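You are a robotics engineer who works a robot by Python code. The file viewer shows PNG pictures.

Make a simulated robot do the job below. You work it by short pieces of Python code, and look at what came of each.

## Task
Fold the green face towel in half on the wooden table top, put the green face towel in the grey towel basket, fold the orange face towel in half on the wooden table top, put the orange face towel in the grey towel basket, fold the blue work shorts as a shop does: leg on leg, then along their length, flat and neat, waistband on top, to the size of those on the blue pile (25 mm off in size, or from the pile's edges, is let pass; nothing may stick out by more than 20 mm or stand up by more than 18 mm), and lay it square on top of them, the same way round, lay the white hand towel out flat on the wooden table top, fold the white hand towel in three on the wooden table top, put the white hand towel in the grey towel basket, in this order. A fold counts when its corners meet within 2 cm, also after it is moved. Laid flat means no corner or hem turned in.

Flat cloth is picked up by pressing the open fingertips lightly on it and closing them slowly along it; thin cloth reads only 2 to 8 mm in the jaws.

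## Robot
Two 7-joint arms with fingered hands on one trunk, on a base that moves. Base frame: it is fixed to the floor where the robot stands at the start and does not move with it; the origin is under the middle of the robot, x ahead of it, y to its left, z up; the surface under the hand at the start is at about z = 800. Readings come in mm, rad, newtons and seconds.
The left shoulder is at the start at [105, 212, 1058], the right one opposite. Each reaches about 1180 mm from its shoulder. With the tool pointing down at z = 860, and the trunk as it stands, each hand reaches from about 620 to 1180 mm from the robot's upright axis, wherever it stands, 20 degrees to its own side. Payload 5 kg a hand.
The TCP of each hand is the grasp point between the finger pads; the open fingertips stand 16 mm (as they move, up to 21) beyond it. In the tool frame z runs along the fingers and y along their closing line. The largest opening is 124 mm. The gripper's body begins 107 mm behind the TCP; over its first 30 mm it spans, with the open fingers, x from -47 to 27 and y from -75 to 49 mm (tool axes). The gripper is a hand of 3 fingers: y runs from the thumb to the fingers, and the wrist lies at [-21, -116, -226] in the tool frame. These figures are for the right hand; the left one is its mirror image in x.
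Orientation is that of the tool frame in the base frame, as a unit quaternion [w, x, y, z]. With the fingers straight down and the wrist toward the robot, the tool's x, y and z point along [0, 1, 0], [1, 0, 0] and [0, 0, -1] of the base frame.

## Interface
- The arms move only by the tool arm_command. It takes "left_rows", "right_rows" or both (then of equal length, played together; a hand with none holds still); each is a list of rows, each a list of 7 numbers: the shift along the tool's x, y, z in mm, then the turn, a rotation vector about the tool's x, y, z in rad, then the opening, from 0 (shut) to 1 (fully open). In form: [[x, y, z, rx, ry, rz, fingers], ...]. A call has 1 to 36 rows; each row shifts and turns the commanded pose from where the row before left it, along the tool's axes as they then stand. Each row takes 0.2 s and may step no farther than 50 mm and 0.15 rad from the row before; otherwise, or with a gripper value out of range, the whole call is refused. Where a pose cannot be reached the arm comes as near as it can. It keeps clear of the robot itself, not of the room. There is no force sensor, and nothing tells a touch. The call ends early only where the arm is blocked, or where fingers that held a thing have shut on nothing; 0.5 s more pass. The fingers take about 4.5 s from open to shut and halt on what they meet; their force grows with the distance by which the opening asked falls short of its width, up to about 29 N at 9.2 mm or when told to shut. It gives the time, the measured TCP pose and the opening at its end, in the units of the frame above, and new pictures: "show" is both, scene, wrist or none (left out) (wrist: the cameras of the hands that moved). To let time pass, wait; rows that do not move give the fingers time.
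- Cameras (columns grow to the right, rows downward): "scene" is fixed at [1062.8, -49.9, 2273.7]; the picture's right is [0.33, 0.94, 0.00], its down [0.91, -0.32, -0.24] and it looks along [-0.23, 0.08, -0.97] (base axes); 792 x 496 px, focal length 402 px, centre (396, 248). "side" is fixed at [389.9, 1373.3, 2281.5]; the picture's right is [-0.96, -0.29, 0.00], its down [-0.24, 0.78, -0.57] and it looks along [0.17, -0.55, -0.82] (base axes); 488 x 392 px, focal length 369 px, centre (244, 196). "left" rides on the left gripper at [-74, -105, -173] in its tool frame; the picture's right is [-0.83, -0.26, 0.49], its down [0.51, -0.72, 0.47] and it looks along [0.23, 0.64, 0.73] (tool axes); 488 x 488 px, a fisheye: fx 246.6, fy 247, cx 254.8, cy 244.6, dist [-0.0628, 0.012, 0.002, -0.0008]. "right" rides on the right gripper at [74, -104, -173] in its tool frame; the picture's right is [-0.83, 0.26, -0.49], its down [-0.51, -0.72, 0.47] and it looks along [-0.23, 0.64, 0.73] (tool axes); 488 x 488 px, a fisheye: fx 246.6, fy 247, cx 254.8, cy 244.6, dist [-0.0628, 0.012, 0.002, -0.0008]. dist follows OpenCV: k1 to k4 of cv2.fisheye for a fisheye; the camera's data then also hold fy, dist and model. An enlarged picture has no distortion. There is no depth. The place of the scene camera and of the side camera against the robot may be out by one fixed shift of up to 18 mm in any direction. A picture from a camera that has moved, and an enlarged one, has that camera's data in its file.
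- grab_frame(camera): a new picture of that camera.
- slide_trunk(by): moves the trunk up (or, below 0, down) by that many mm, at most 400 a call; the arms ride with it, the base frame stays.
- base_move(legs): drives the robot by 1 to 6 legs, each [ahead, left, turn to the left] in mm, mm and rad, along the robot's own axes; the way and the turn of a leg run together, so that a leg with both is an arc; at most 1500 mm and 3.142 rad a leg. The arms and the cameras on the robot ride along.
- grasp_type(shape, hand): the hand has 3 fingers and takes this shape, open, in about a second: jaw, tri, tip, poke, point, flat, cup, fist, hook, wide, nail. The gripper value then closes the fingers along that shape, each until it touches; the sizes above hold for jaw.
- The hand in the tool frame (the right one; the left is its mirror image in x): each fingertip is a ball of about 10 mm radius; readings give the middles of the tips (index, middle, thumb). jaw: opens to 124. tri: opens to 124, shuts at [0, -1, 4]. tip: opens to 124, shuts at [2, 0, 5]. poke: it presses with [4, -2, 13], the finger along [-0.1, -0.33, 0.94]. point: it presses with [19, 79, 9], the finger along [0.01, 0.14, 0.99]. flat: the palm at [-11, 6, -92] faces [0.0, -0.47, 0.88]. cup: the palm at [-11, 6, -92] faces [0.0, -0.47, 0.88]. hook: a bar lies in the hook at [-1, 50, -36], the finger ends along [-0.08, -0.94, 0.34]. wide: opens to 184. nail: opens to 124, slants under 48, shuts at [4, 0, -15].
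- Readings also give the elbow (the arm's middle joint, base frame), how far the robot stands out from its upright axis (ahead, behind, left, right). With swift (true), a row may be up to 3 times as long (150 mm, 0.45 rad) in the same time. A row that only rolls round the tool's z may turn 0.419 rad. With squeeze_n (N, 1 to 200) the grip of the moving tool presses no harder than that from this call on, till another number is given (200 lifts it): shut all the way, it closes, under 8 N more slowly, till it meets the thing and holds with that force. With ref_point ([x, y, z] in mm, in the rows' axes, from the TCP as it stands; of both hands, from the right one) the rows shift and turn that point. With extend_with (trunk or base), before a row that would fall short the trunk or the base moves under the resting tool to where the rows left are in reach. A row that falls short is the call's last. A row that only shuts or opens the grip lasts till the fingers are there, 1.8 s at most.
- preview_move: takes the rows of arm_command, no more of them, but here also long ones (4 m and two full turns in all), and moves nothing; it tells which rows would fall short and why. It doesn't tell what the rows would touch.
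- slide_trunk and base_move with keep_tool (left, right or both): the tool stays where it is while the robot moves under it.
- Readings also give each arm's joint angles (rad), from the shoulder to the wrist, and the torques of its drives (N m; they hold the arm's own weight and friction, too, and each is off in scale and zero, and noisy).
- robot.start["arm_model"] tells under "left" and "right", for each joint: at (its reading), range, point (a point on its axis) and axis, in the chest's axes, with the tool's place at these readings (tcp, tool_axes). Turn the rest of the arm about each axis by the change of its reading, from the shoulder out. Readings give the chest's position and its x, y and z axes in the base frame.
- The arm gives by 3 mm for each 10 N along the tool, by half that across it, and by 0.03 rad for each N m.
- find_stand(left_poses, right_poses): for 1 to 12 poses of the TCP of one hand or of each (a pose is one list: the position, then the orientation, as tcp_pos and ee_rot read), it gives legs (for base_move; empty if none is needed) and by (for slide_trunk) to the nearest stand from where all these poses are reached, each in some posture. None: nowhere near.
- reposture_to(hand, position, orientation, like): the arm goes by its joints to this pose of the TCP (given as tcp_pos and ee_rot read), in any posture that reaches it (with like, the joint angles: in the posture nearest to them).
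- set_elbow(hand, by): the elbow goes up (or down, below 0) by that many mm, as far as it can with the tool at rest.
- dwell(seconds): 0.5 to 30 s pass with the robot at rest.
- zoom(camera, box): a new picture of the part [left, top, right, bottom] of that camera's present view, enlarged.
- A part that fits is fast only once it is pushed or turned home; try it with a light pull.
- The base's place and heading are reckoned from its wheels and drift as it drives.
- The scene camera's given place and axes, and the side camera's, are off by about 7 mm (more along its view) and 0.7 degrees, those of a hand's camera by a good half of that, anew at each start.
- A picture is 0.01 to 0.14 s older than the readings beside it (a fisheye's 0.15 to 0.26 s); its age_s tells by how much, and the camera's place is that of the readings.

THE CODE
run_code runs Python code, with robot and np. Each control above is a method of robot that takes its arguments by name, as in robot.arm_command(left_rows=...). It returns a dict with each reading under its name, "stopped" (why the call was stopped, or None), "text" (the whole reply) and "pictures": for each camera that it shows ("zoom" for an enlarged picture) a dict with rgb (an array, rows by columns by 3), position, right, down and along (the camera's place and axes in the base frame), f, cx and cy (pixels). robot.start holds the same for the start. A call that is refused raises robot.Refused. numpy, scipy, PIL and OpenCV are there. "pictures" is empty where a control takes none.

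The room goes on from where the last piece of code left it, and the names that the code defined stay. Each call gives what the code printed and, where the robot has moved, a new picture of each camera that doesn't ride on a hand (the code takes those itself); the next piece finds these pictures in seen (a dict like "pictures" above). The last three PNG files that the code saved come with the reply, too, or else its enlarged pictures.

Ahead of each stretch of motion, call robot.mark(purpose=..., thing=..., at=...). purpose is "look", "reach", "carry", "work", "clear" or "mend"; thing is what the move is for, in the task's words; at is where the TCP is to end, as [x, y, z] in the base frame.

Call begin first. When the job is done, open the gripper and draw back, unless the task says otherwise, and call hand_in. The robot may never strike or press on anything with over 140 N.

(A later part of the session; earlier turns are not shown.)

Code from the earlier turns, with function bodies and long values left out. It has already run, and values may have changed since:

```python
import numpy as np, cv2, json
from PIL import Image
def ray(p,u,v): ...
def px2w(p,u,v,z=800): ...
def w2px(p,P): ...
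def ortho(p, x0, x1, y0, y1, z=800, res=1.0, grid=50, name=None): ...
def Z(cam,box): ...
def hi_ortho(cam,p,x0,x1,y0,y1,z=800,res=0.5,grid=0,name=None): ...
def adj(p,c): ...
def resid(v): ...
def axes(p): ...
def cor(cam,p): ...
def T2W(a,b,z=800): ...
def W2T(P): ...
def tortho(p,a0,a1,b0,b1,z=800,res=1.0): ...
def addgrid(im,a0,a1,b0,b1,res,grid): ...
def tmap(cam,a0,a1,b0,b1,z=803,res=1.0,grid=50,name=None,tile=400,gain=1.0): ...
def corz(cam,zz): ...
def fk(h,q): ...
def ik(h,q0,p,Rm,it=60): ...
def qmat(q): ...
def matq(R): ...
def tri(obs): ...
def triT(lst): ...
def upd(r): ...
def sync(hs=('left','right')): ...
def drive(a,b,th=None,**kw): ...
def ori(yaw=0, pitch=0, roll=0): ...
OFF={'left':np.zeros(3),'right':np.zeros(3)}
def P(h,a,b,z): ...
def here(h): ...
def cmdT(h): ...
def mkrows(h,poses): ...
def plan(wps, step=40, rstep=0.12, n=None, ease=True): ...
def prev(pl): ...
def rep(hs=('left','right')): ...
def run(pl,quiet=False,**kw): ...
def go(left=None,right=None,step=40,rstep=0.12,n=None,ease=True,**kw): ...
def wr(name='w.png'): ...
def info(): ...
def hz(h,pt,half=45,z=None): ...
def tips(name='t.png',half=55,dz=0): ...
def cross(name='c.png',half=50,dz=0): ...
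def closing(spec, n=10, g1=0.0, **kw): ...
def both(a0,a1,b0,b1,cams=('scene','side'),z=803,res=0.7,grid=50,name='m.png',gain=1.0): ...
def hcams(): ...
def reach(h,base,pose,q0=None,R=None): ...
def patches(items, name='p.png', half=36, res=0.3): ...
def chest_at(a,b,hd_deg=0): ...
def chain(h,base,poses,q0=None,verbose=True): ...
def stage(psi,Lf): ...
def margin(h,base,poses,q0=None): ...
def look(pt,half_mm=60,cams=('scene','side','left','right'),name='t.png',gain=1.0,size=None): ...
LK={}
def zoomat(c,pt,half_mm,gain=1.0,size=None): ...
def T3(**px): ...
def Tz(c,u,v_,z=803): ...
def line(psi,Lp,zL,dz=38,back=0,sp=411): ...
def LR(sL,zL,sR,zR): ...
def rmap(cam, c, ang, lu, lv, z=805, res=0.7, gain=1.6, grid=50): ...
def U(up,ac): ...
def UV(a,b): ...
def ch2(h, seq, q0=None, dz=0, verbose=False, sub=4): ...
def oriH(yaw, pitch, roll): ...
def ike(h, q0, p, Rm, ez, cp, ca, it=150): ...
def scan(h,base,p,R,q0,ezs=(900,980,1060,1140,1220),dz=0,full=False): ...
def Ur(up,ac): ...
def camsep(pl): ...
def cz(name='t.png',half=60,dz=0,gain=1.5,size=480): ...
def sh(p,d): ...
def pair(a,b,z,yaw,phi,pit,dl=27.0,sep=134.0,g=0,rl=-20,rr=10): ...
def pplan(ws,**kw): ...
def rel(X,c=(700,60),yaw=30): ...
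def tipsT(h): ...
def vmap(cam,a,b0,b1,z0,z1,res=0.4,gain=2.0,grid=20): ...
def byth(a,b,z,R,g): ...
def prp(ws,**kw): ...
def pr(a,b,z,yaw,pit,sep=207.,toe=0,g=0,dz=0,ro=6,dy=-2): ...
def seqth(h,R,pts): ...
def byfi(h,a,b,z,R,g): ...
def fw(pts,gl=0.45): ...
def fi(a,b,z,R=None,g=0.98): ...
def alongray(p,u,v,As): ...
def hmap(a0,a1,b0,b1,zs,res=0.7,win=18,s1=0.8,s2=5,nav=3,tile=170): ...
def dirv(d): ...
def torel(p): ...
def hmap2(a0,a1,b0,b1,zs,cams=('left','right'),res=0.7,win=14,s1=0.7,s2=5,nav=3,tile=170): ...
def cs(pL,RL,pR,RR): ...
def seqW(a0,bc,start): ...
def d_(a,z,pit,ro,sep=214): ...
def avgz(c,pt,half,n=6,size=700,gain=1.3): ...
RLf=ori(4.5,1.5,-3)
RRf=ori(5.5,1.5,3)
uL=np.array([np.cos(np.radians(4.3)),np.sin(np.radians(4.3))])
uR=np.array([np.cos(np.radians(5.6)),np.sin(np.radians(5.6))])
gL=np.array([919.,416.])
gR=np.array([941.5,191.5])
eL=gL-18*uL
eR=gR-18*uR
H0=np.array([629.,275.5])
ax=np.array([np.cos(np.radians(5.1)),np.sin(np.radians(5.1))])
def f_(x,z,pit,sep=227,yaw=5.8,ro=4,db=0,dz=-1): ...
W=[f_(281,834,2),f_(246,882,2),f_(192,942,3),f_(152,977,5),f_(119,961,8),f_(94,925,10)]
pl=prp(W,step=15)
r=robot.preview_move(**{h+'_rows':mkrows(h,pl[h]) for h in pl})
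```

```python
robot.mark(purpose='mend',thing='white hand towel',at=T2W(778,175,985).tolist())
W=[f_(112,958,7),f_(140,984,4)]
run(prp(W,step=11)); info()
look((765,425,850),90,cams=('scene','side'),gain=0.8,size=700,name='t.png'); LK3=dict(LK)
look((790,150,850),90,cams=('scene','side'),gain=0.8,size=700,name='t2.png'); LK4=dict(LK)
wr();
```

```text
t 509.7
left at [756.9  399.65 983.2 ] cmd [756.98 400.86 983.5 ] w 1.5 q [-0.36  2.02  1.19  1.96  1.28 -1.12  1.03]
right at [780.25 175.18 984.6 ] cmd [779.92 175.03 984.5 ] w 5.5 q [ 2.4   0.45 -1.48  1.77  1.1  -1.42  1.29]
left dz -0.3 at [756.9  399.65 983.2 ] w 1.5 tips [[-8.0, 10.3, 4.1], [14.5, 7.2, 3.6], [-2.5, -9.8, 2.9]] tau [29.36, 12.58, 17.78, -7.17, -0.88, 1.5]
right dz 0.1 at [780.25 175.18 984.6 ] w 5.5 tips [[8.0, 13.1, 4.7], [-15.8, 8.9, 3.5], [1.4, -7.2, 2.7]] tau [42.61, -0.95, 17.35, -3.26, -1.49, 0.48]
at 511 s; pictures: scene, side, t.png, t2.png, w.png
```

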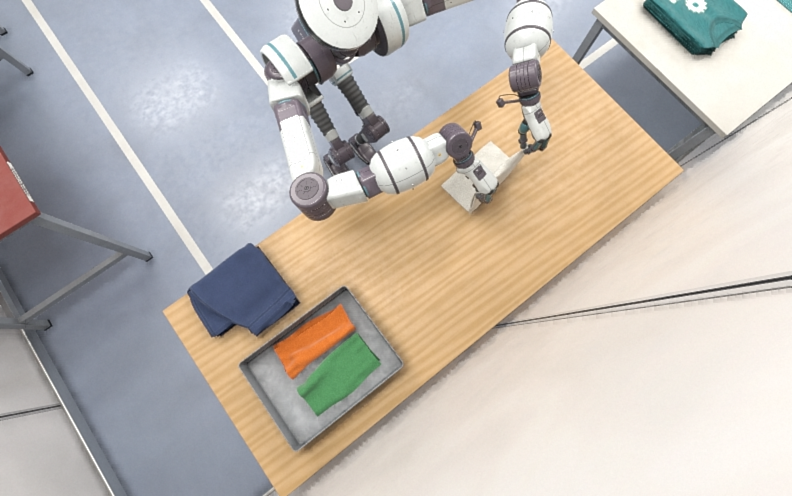

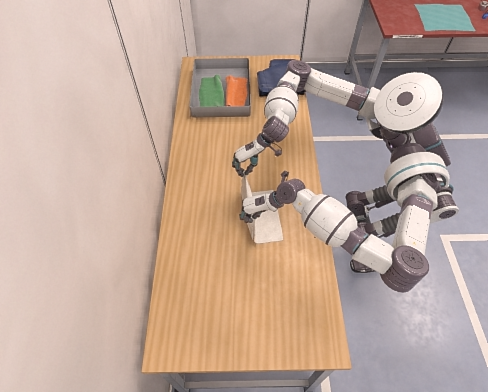

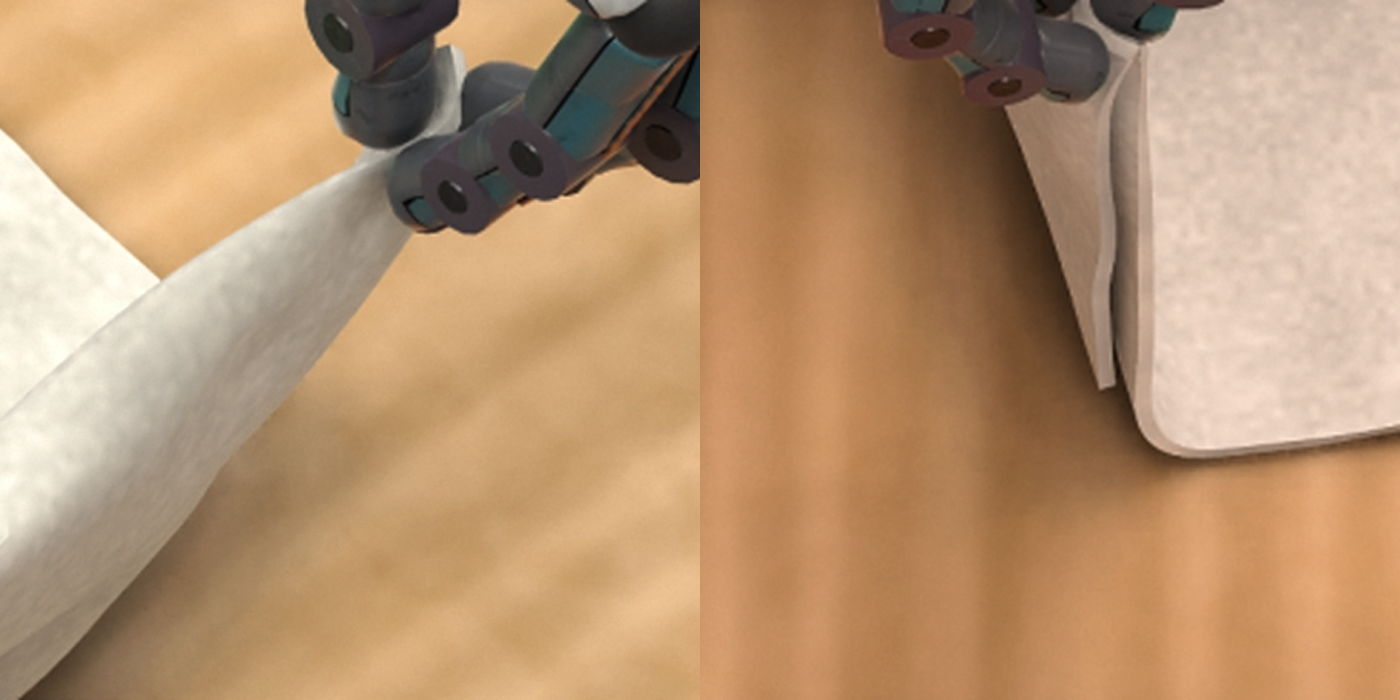

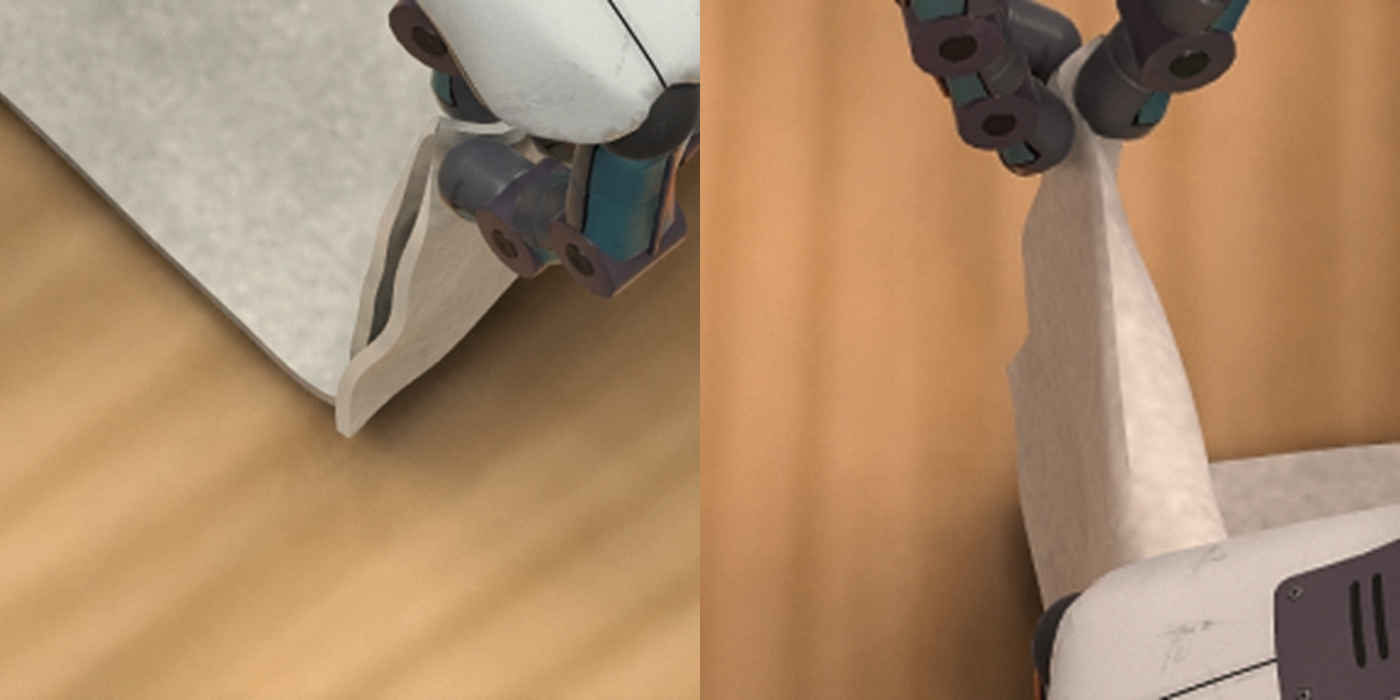

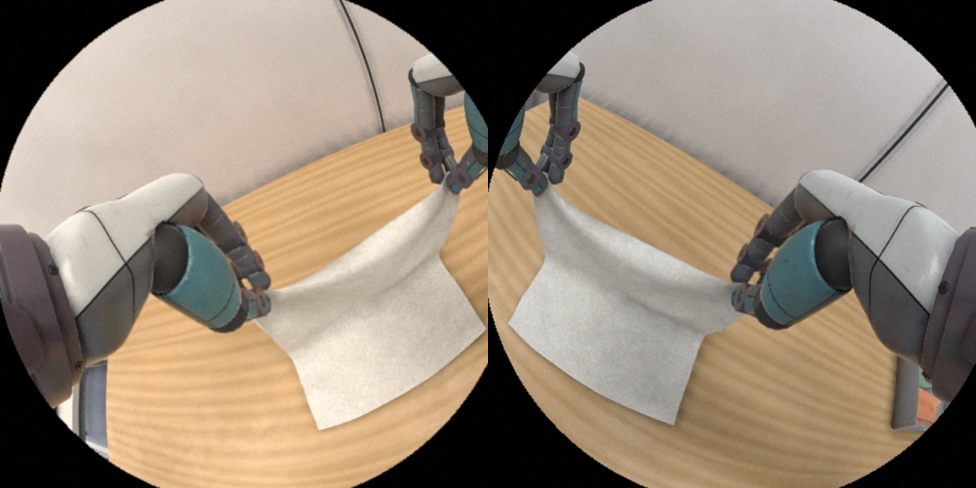

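```python
LK.update(LK4); print('R corner',T3(scene=(347,435),side=(308,370)),'R ridge end',T3(scene=(441,120),side=(400,35)))
LK.update(LK3); print('L corner',T3(scene=(220,467),side=(400,390)),'L ridge end',T3(scene=(447,46),side=(445,42)))
for z in(815,825,835,845,855): print(z,Tz('side',403,390,z))
look((758,420,835),45,cams=('scene','side','left','right'),gain=0.8,size=600,name='t.png'); LK5=dict(LK)
look((790,150,835),45,cams=('scene','side','left','right'),gain=0.8,size=600,name='t2.png'); LK6=dict(LK)
```

```text
R corner (array([802.3, 141.6, 833.2]), [0.5, 0.5]) R ridge end (array([778.3, 154.4, 984.7]), [0.7, 0.7])
L corner (array([755.7, 407.9, 797.6]), [3.3, 3.3]) L ridge end (array([744.9, 414.4, 985.6]), [0.8, 0.8])
815 [752.1 416.6 815. ]
825 [752.3 421.9 825. ]
835 [752.6 427.3 835. ]
845 [752.8 432.6 845. ]
855 [753.1 437.9 855. ]
at 511 s; pictures: t.png, t2.png
```

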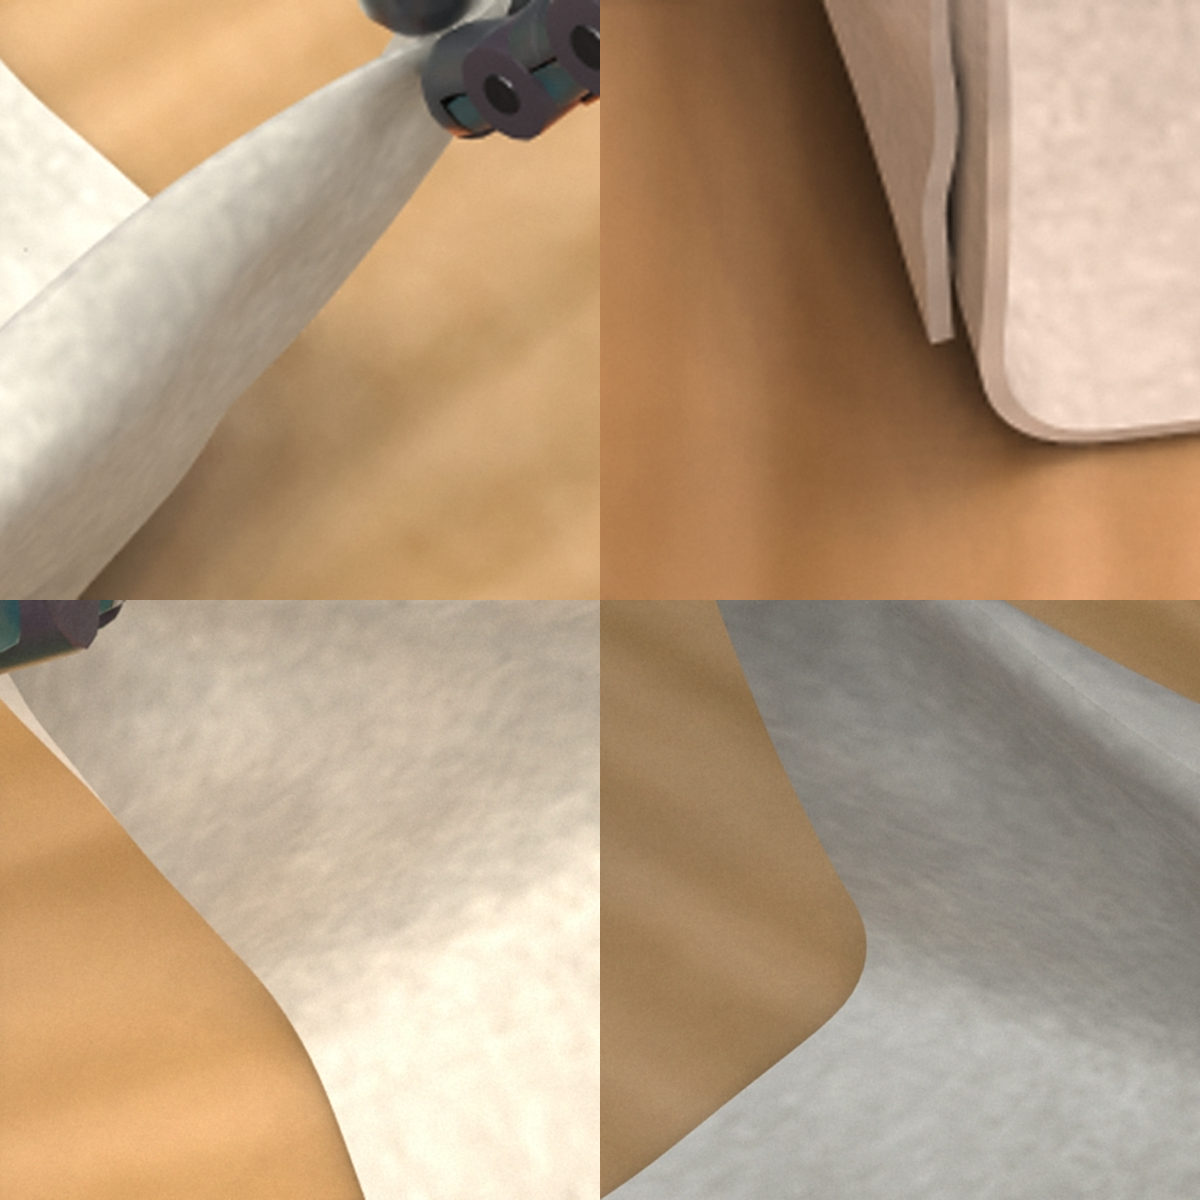

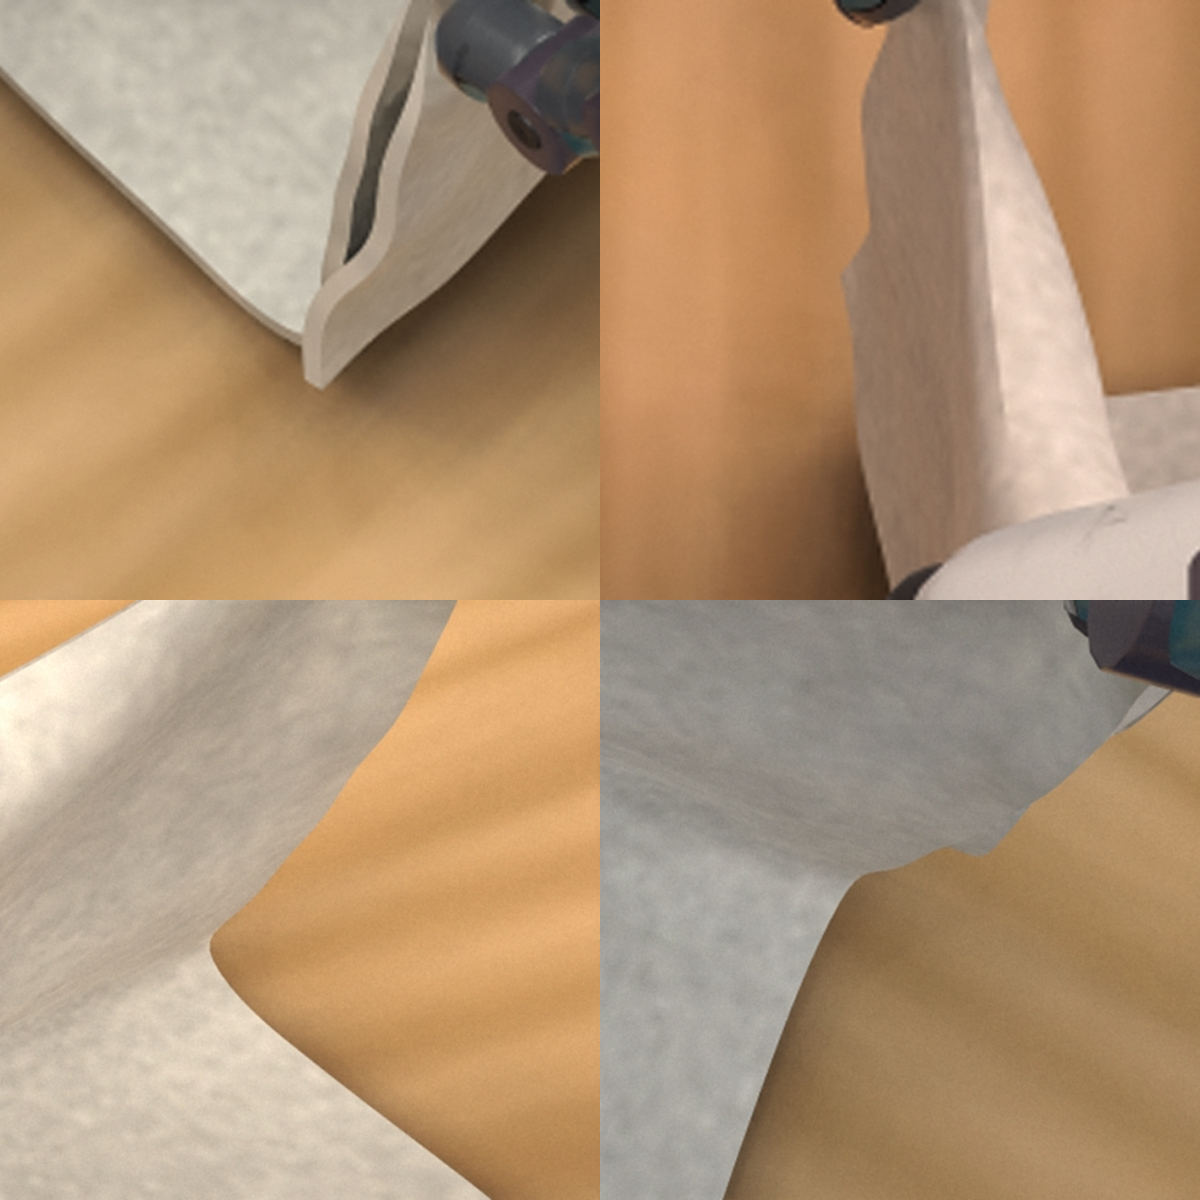

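```python
robot.mark(purpose='mend',thing='white hand towel',at=T2W(865,183,982).tolist())
W=[f_(190,987,15),f_(230,982,26)]
run(prp(W,step=10)); info()
look((850,430,850),90,cams=('scene','side'),gain=0.8,size=600,name='t.png'); LK3=dict(LK)
look((880,160,850),90,cams=('scene','side'),gain=0.8,size=600,name='t2.png'); LK4=dict(LK)
a=np.array(Image.open('t.png')); b=np.array(Image.open('t2.png')); Image.fromarray(np.vstack([a,b])).save('t2.png')
both(570,940,100,470,res=0.6,gain=0.75); wr();
```

```text
t 513.6
left at [846.19 407.48 981.8 ] cmd [846.62 408.86 981.5 ] w 1.5 q [-0.48  2.03  1.2   1.94  0.75 -0.88  1.29]
right at [870.14 182.2  982.8 ] cmd [869.56 183.03 982.5 ] w 5.6 q [ 2.34  0.45 -1.55  1.75  0.63 -1.23  1.4 ]
left dz 0.3 at [846.19 407.48 981.8 ] w 1.5 tips [[-8.0, 10.3, 4.1], [14.5, 7.2, 3.6], [-2.5, -9.8, 2.9]] tau [30.67, 10.5, 19.25, -6.3, -1.2, 1.34]
right dz 0.3 at [870.14 182.2  982.8 ] w 5.6 tips [[8.0, 13.1, 4.7], [-15.8, 8.9, 3.5], [1.4, -6.2, 1.2]] tau [43.51, 0.05, 18.72, -2.52, -1.8, 0.38]
at 514 s; pictures: scene, side, t2.png, m.png, w.png
```

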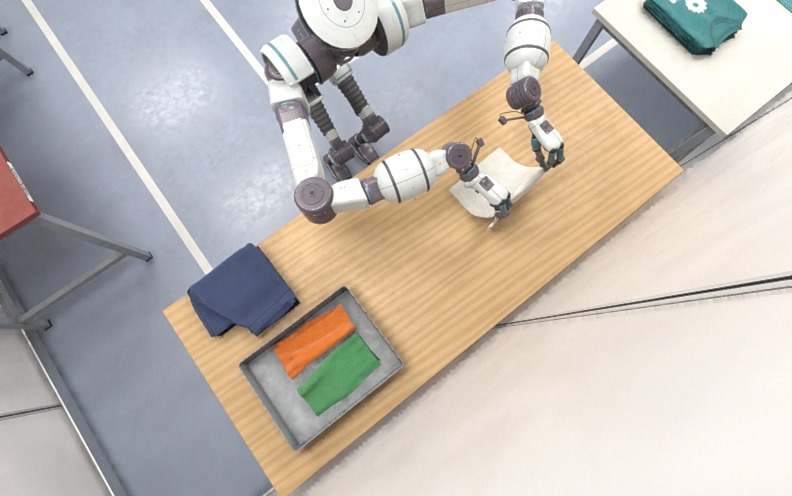

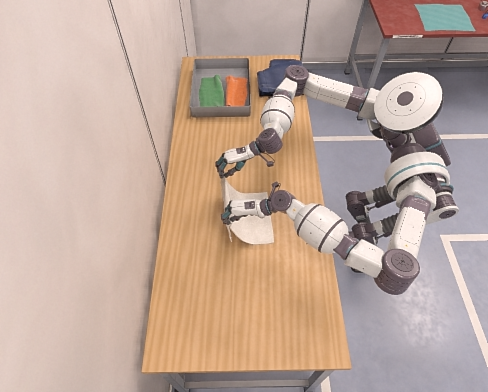

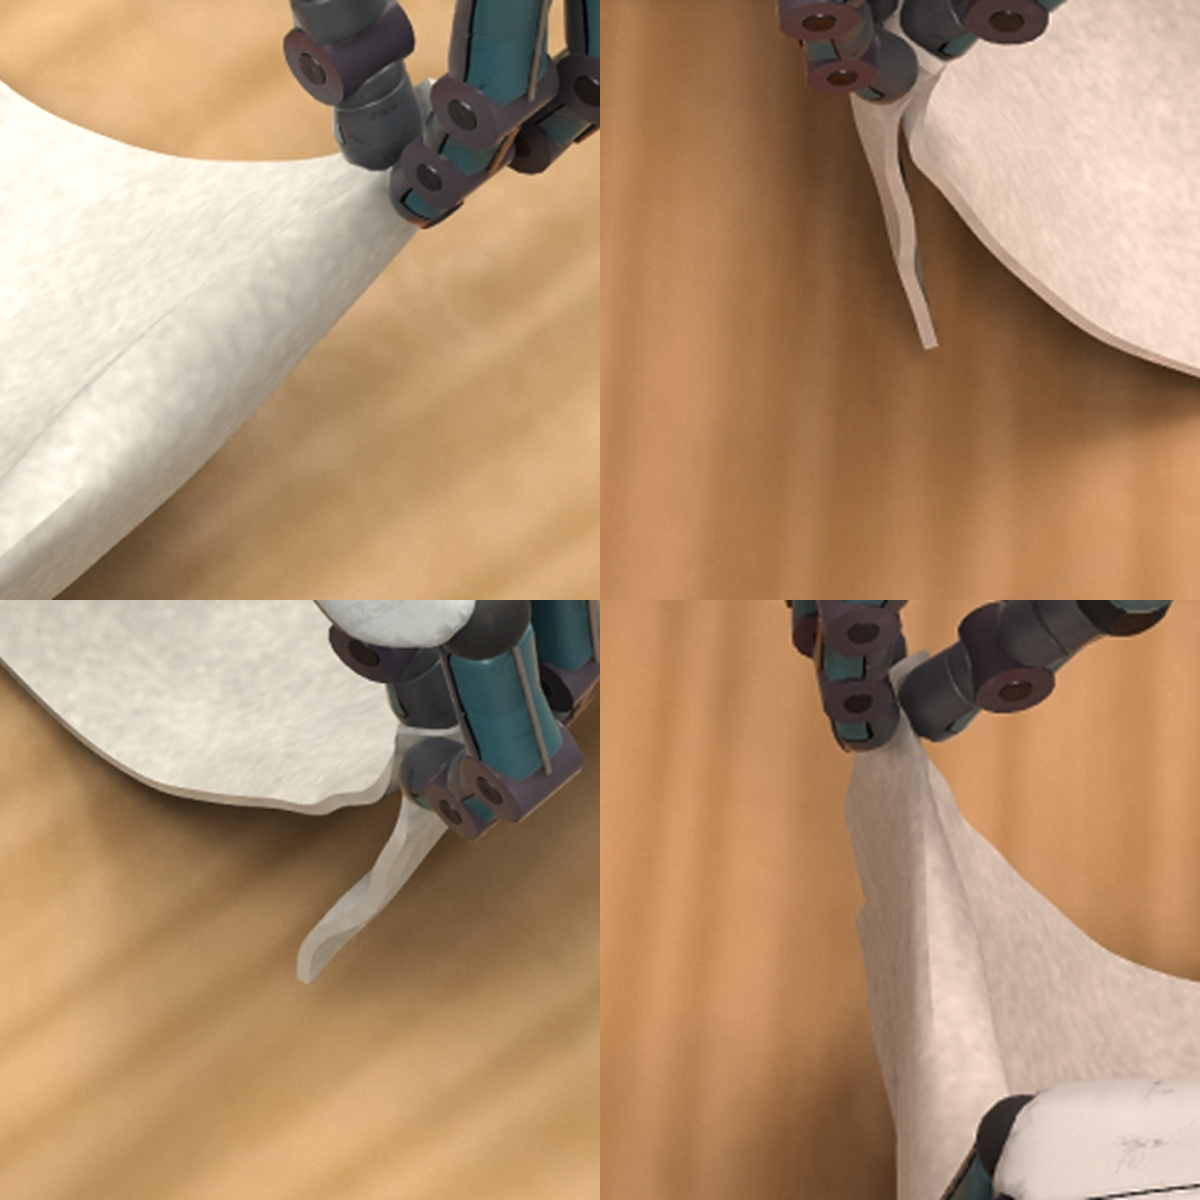

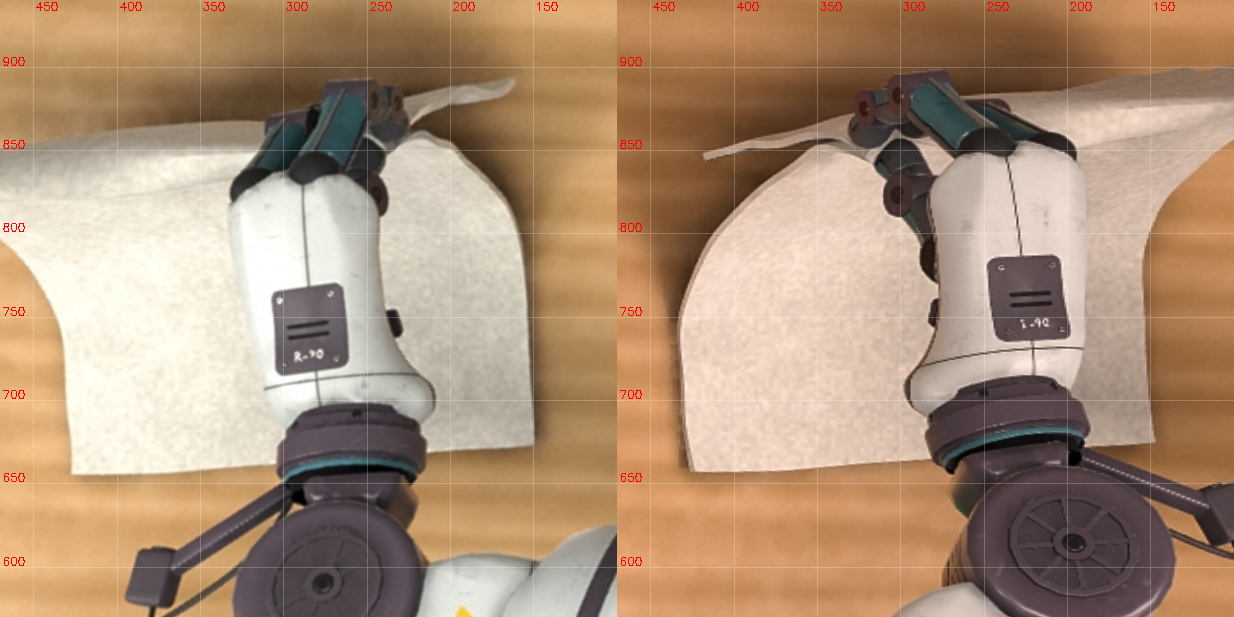

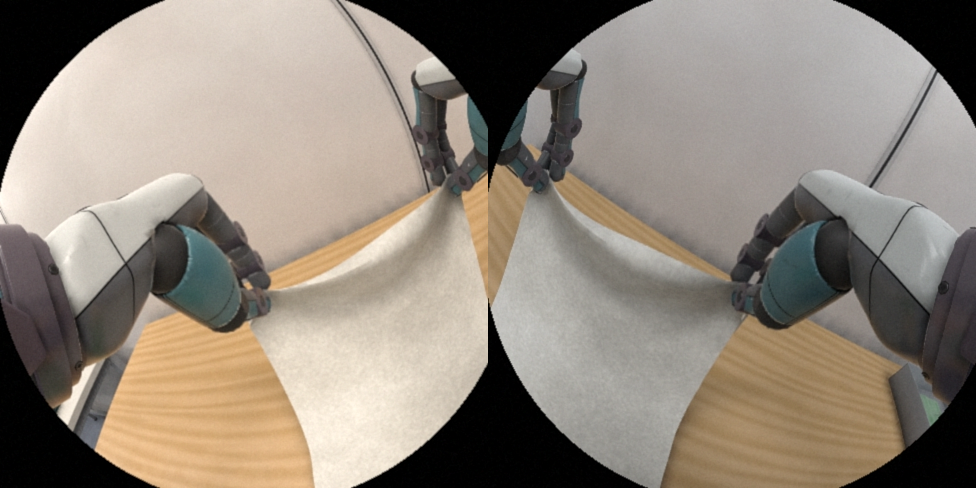

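```python
LK.update(LK4); print('R corner',T3(scene=(305,381),side=(258,315)),'R ridge end',T3(scene=(397,130),side=(325,52)))
LK.update(LK3); print('L ridge end',T3(scene=(430,80),side=(345,62)))
for z in(805,815,825,835): print(z,Tz('side',330,348,z))
Image.fromarray(np.hstack([avgz('scene',(848,425,820),50,4,700,1.0),avgz('side',(848,425,820),50,4,700,1.0)])).save('t.png'); LK5=dict(LK)
for z in(805,815,825,835): p=Tz('side',330,348,z) if False else None
```

```text
R corner (array([895.8, 150.3, 835.7]), [0.5, 0.5]) R ridge end (array([868.4, 163.3, 980. ]), [0.4, 0.4])
L ridge end (array([836.1, 423.9, 981.9]), [0.5, 0.5])
805 [845.9 419.7 805. ]
815 [845.5 424.9 815. ]
825 [845.1 430.2 825. ]
835 [844.8 435.5 835. ]
at 514 s; pictures: t.png
```

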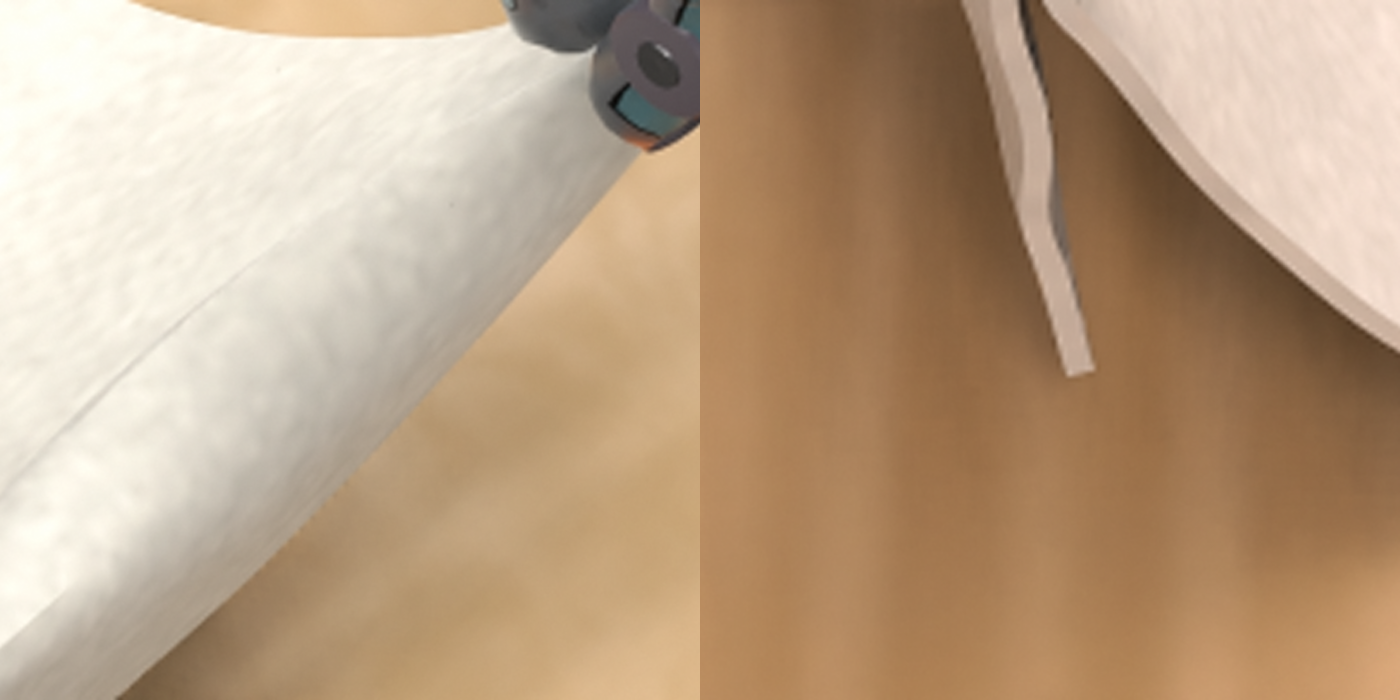

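```python
W=[f_(238,975,26,dz=4),f_(220,954,26,dz=10),f_(202,930,26,dz=10),f_(188,895,24,dz=8)]
run(prp(W,step=9)); info()
look((850,430,830),90,cams=('scene','side'),gain=0.8,size=600,name='t.png'); LK3=dict(LK)
look((880,160,830),90,cams=('scene','side'),gain=0.8,size=600,name='t2.png'); LK4=dict(LK)
a=np.array(Image.open('t.png')); b=np.array(Image.open('t2.png')); Image.fromarray(np.vstack([a,b])).save('t2.png')
both(620,980,100,470,res=0.6,gain=0.75); wr();
```

```text
t 518.0
left at [804.61 403.81 898.8 ] cmd [804.79 405.13 899.  ] w 1.5 q [-0.58  1.97  1.16  2.05  0.61 -0.89  1.41]
right at [828.52 178.44 890.7 ] cmd [827.73 179.29 891.  ] w 5.6 q [ 2.25  0.48 -1.61  1.87  0.53 -1.27  1.51]
left dz -0.2 at [804.61 403.81 898.8 ] w 1.5 tips [[-8.0, 10.3, 4.1], [14.5, 7.2, 3.6], [-2.5, -9.8, 2.9]] tau [29.85, 7.88, 18.65, -4.53, -1.02, 0.75]
right dz -0.3 at [828.52 178.44 890.7 ] w 5.6 tips [[8.0, 13.1, 4.7], [-15.8, 8.9, 3.5], [1.4, -6.2, 1.2]] tau [43.26, -0.43, 18.54, -0.72, -1.73, 0.42]
at 518 s; pictures: scene, side, t2.png, m.png, w.png
```

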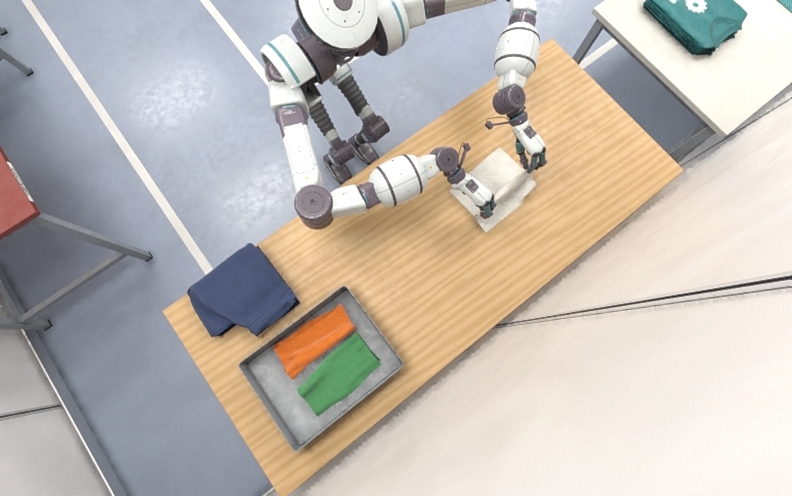

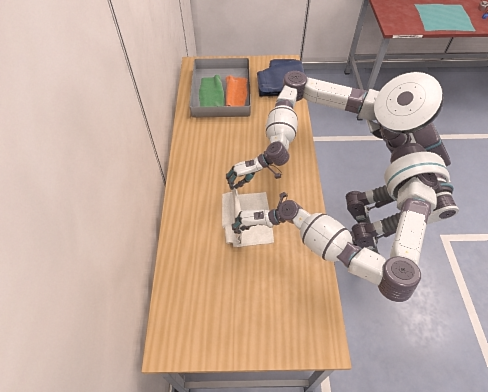

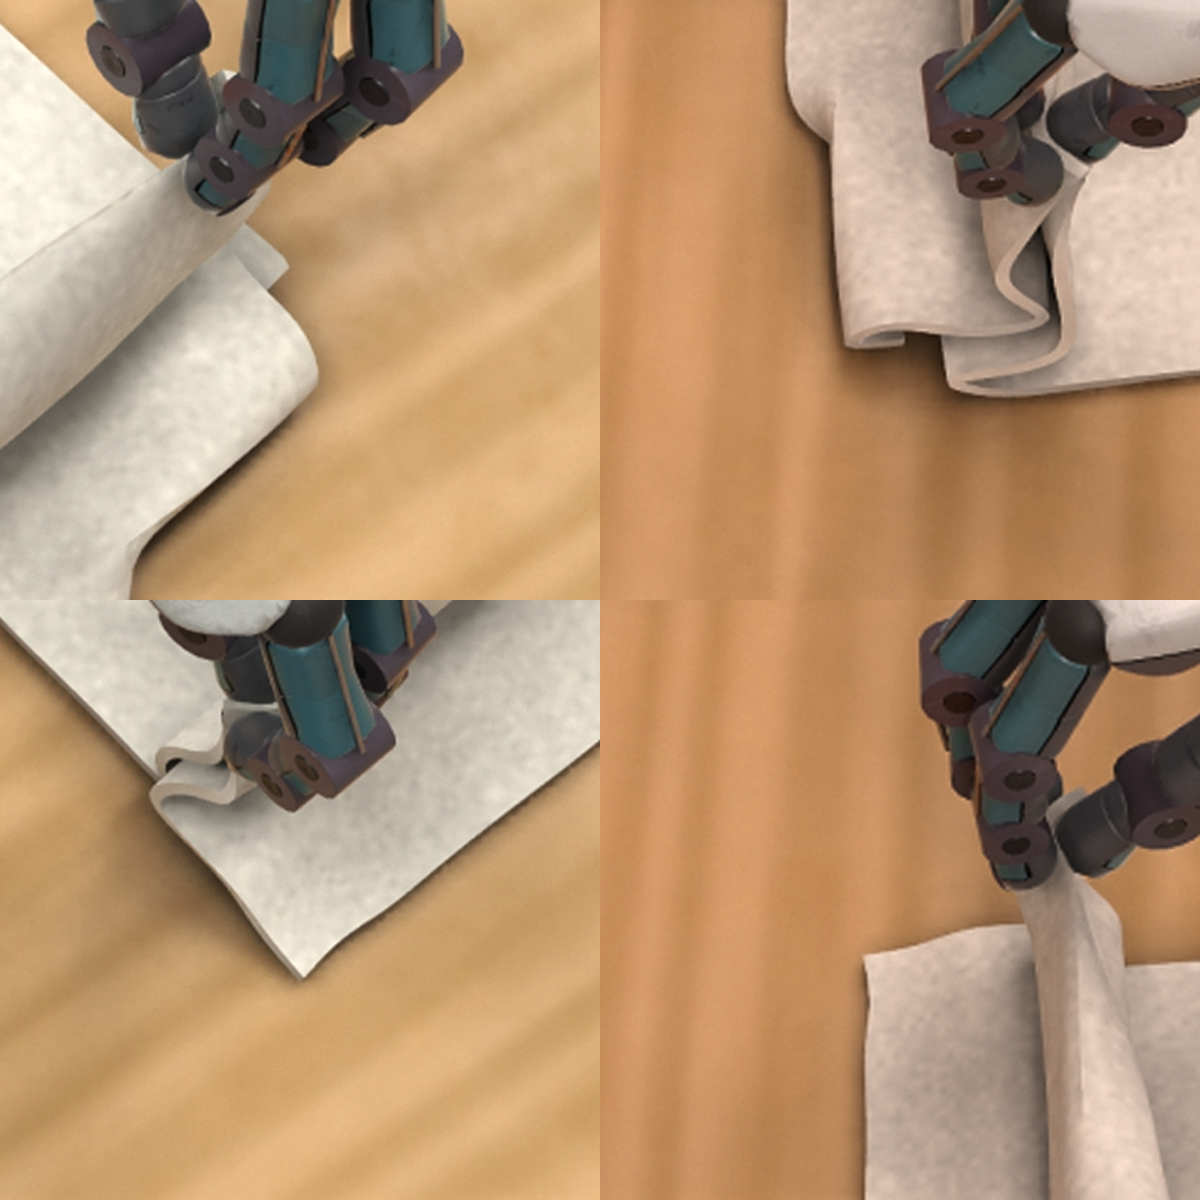

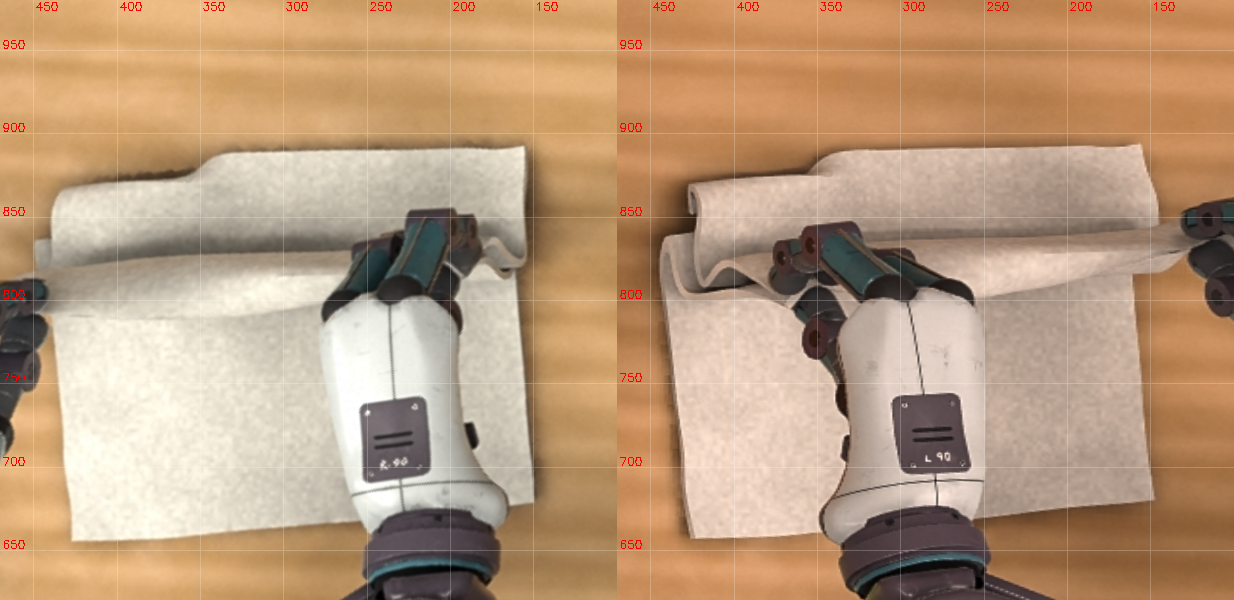

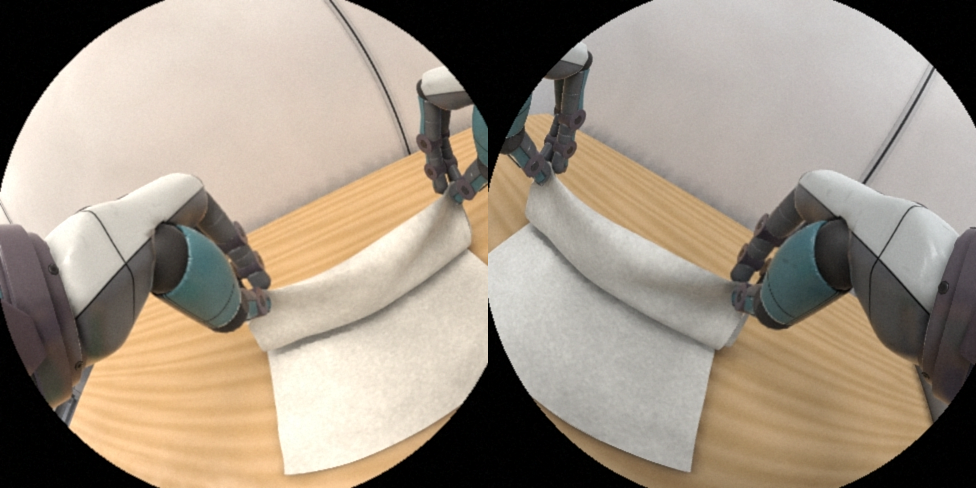

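```python
def hp(al,bl,zl,ar,br,zr,yaw,pit,g=0): return ((al,bl,zl,ori(yaw,pit,-4),g),(ar,br,zr,ori(yaw,pit,4),g))
Wp=[hp(792,403.5,920,831,180,906,8,21),hp(772,401.5,927,831,182.5,916,11,18)]
pl=plan({'left':[w[0] for w in Wp],'right':[w[1] for w in Wp]},step=8); print(min(camsep(pl)))
run(pl); info()
look((830,430,830),90,cams=('scene','side'),gain=0.8,size=600,name='t.png'); LK3=dict(LK)
look((870,160,830),90,cams=('scene','side'),gain=0.8,size=600,name='t2.png'); LK4=dict(LK)
a=np.array(Image.open('t.png')); b=np.array(Image.open('t2.png')); Image.fromarray(np.vstack([a,b])).save('t2.png')
both(620,940,100,470,res=0.6,gain=0.75)
```

```text
111
t 519.9
left at [771.8  399.39 926.5 ] cmd [772.  401.5 927. ] w 1.5 q [-0.51  1.98  1.19  2.1   0.78 -1.09  1.4 ]
right at [831.41 181.31 916.9 ] cmd [831.  182.5 916. ] w 5.6 q [ 2.3   0.49 -1.58  1.81  0.74 -1.16  1.34]
left dz -0.5 at [771.8  399.39 926.5 ] w 1.5 tips [[-8.0, 10.3, 4.1], [14.5, 7.2, 3.6], [-2.5, -9.8, 2.9]] tau [29.52, 8.59, 17.61, -5.16, -1.39, 0.79]
right dz 0.9 at [831.41 181.31 916.9 ] w 5.6 tips [[8.0, 13.1, 4.7], [-15.8, 8.9, 3.5], [2.6, -7.1, 2.4]] tau [42.83, -1.15, 19.26, -1.33, -1.47, 0.68]
at 520 s; pictures: scene, side, t.png, t2.png, m.png
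```

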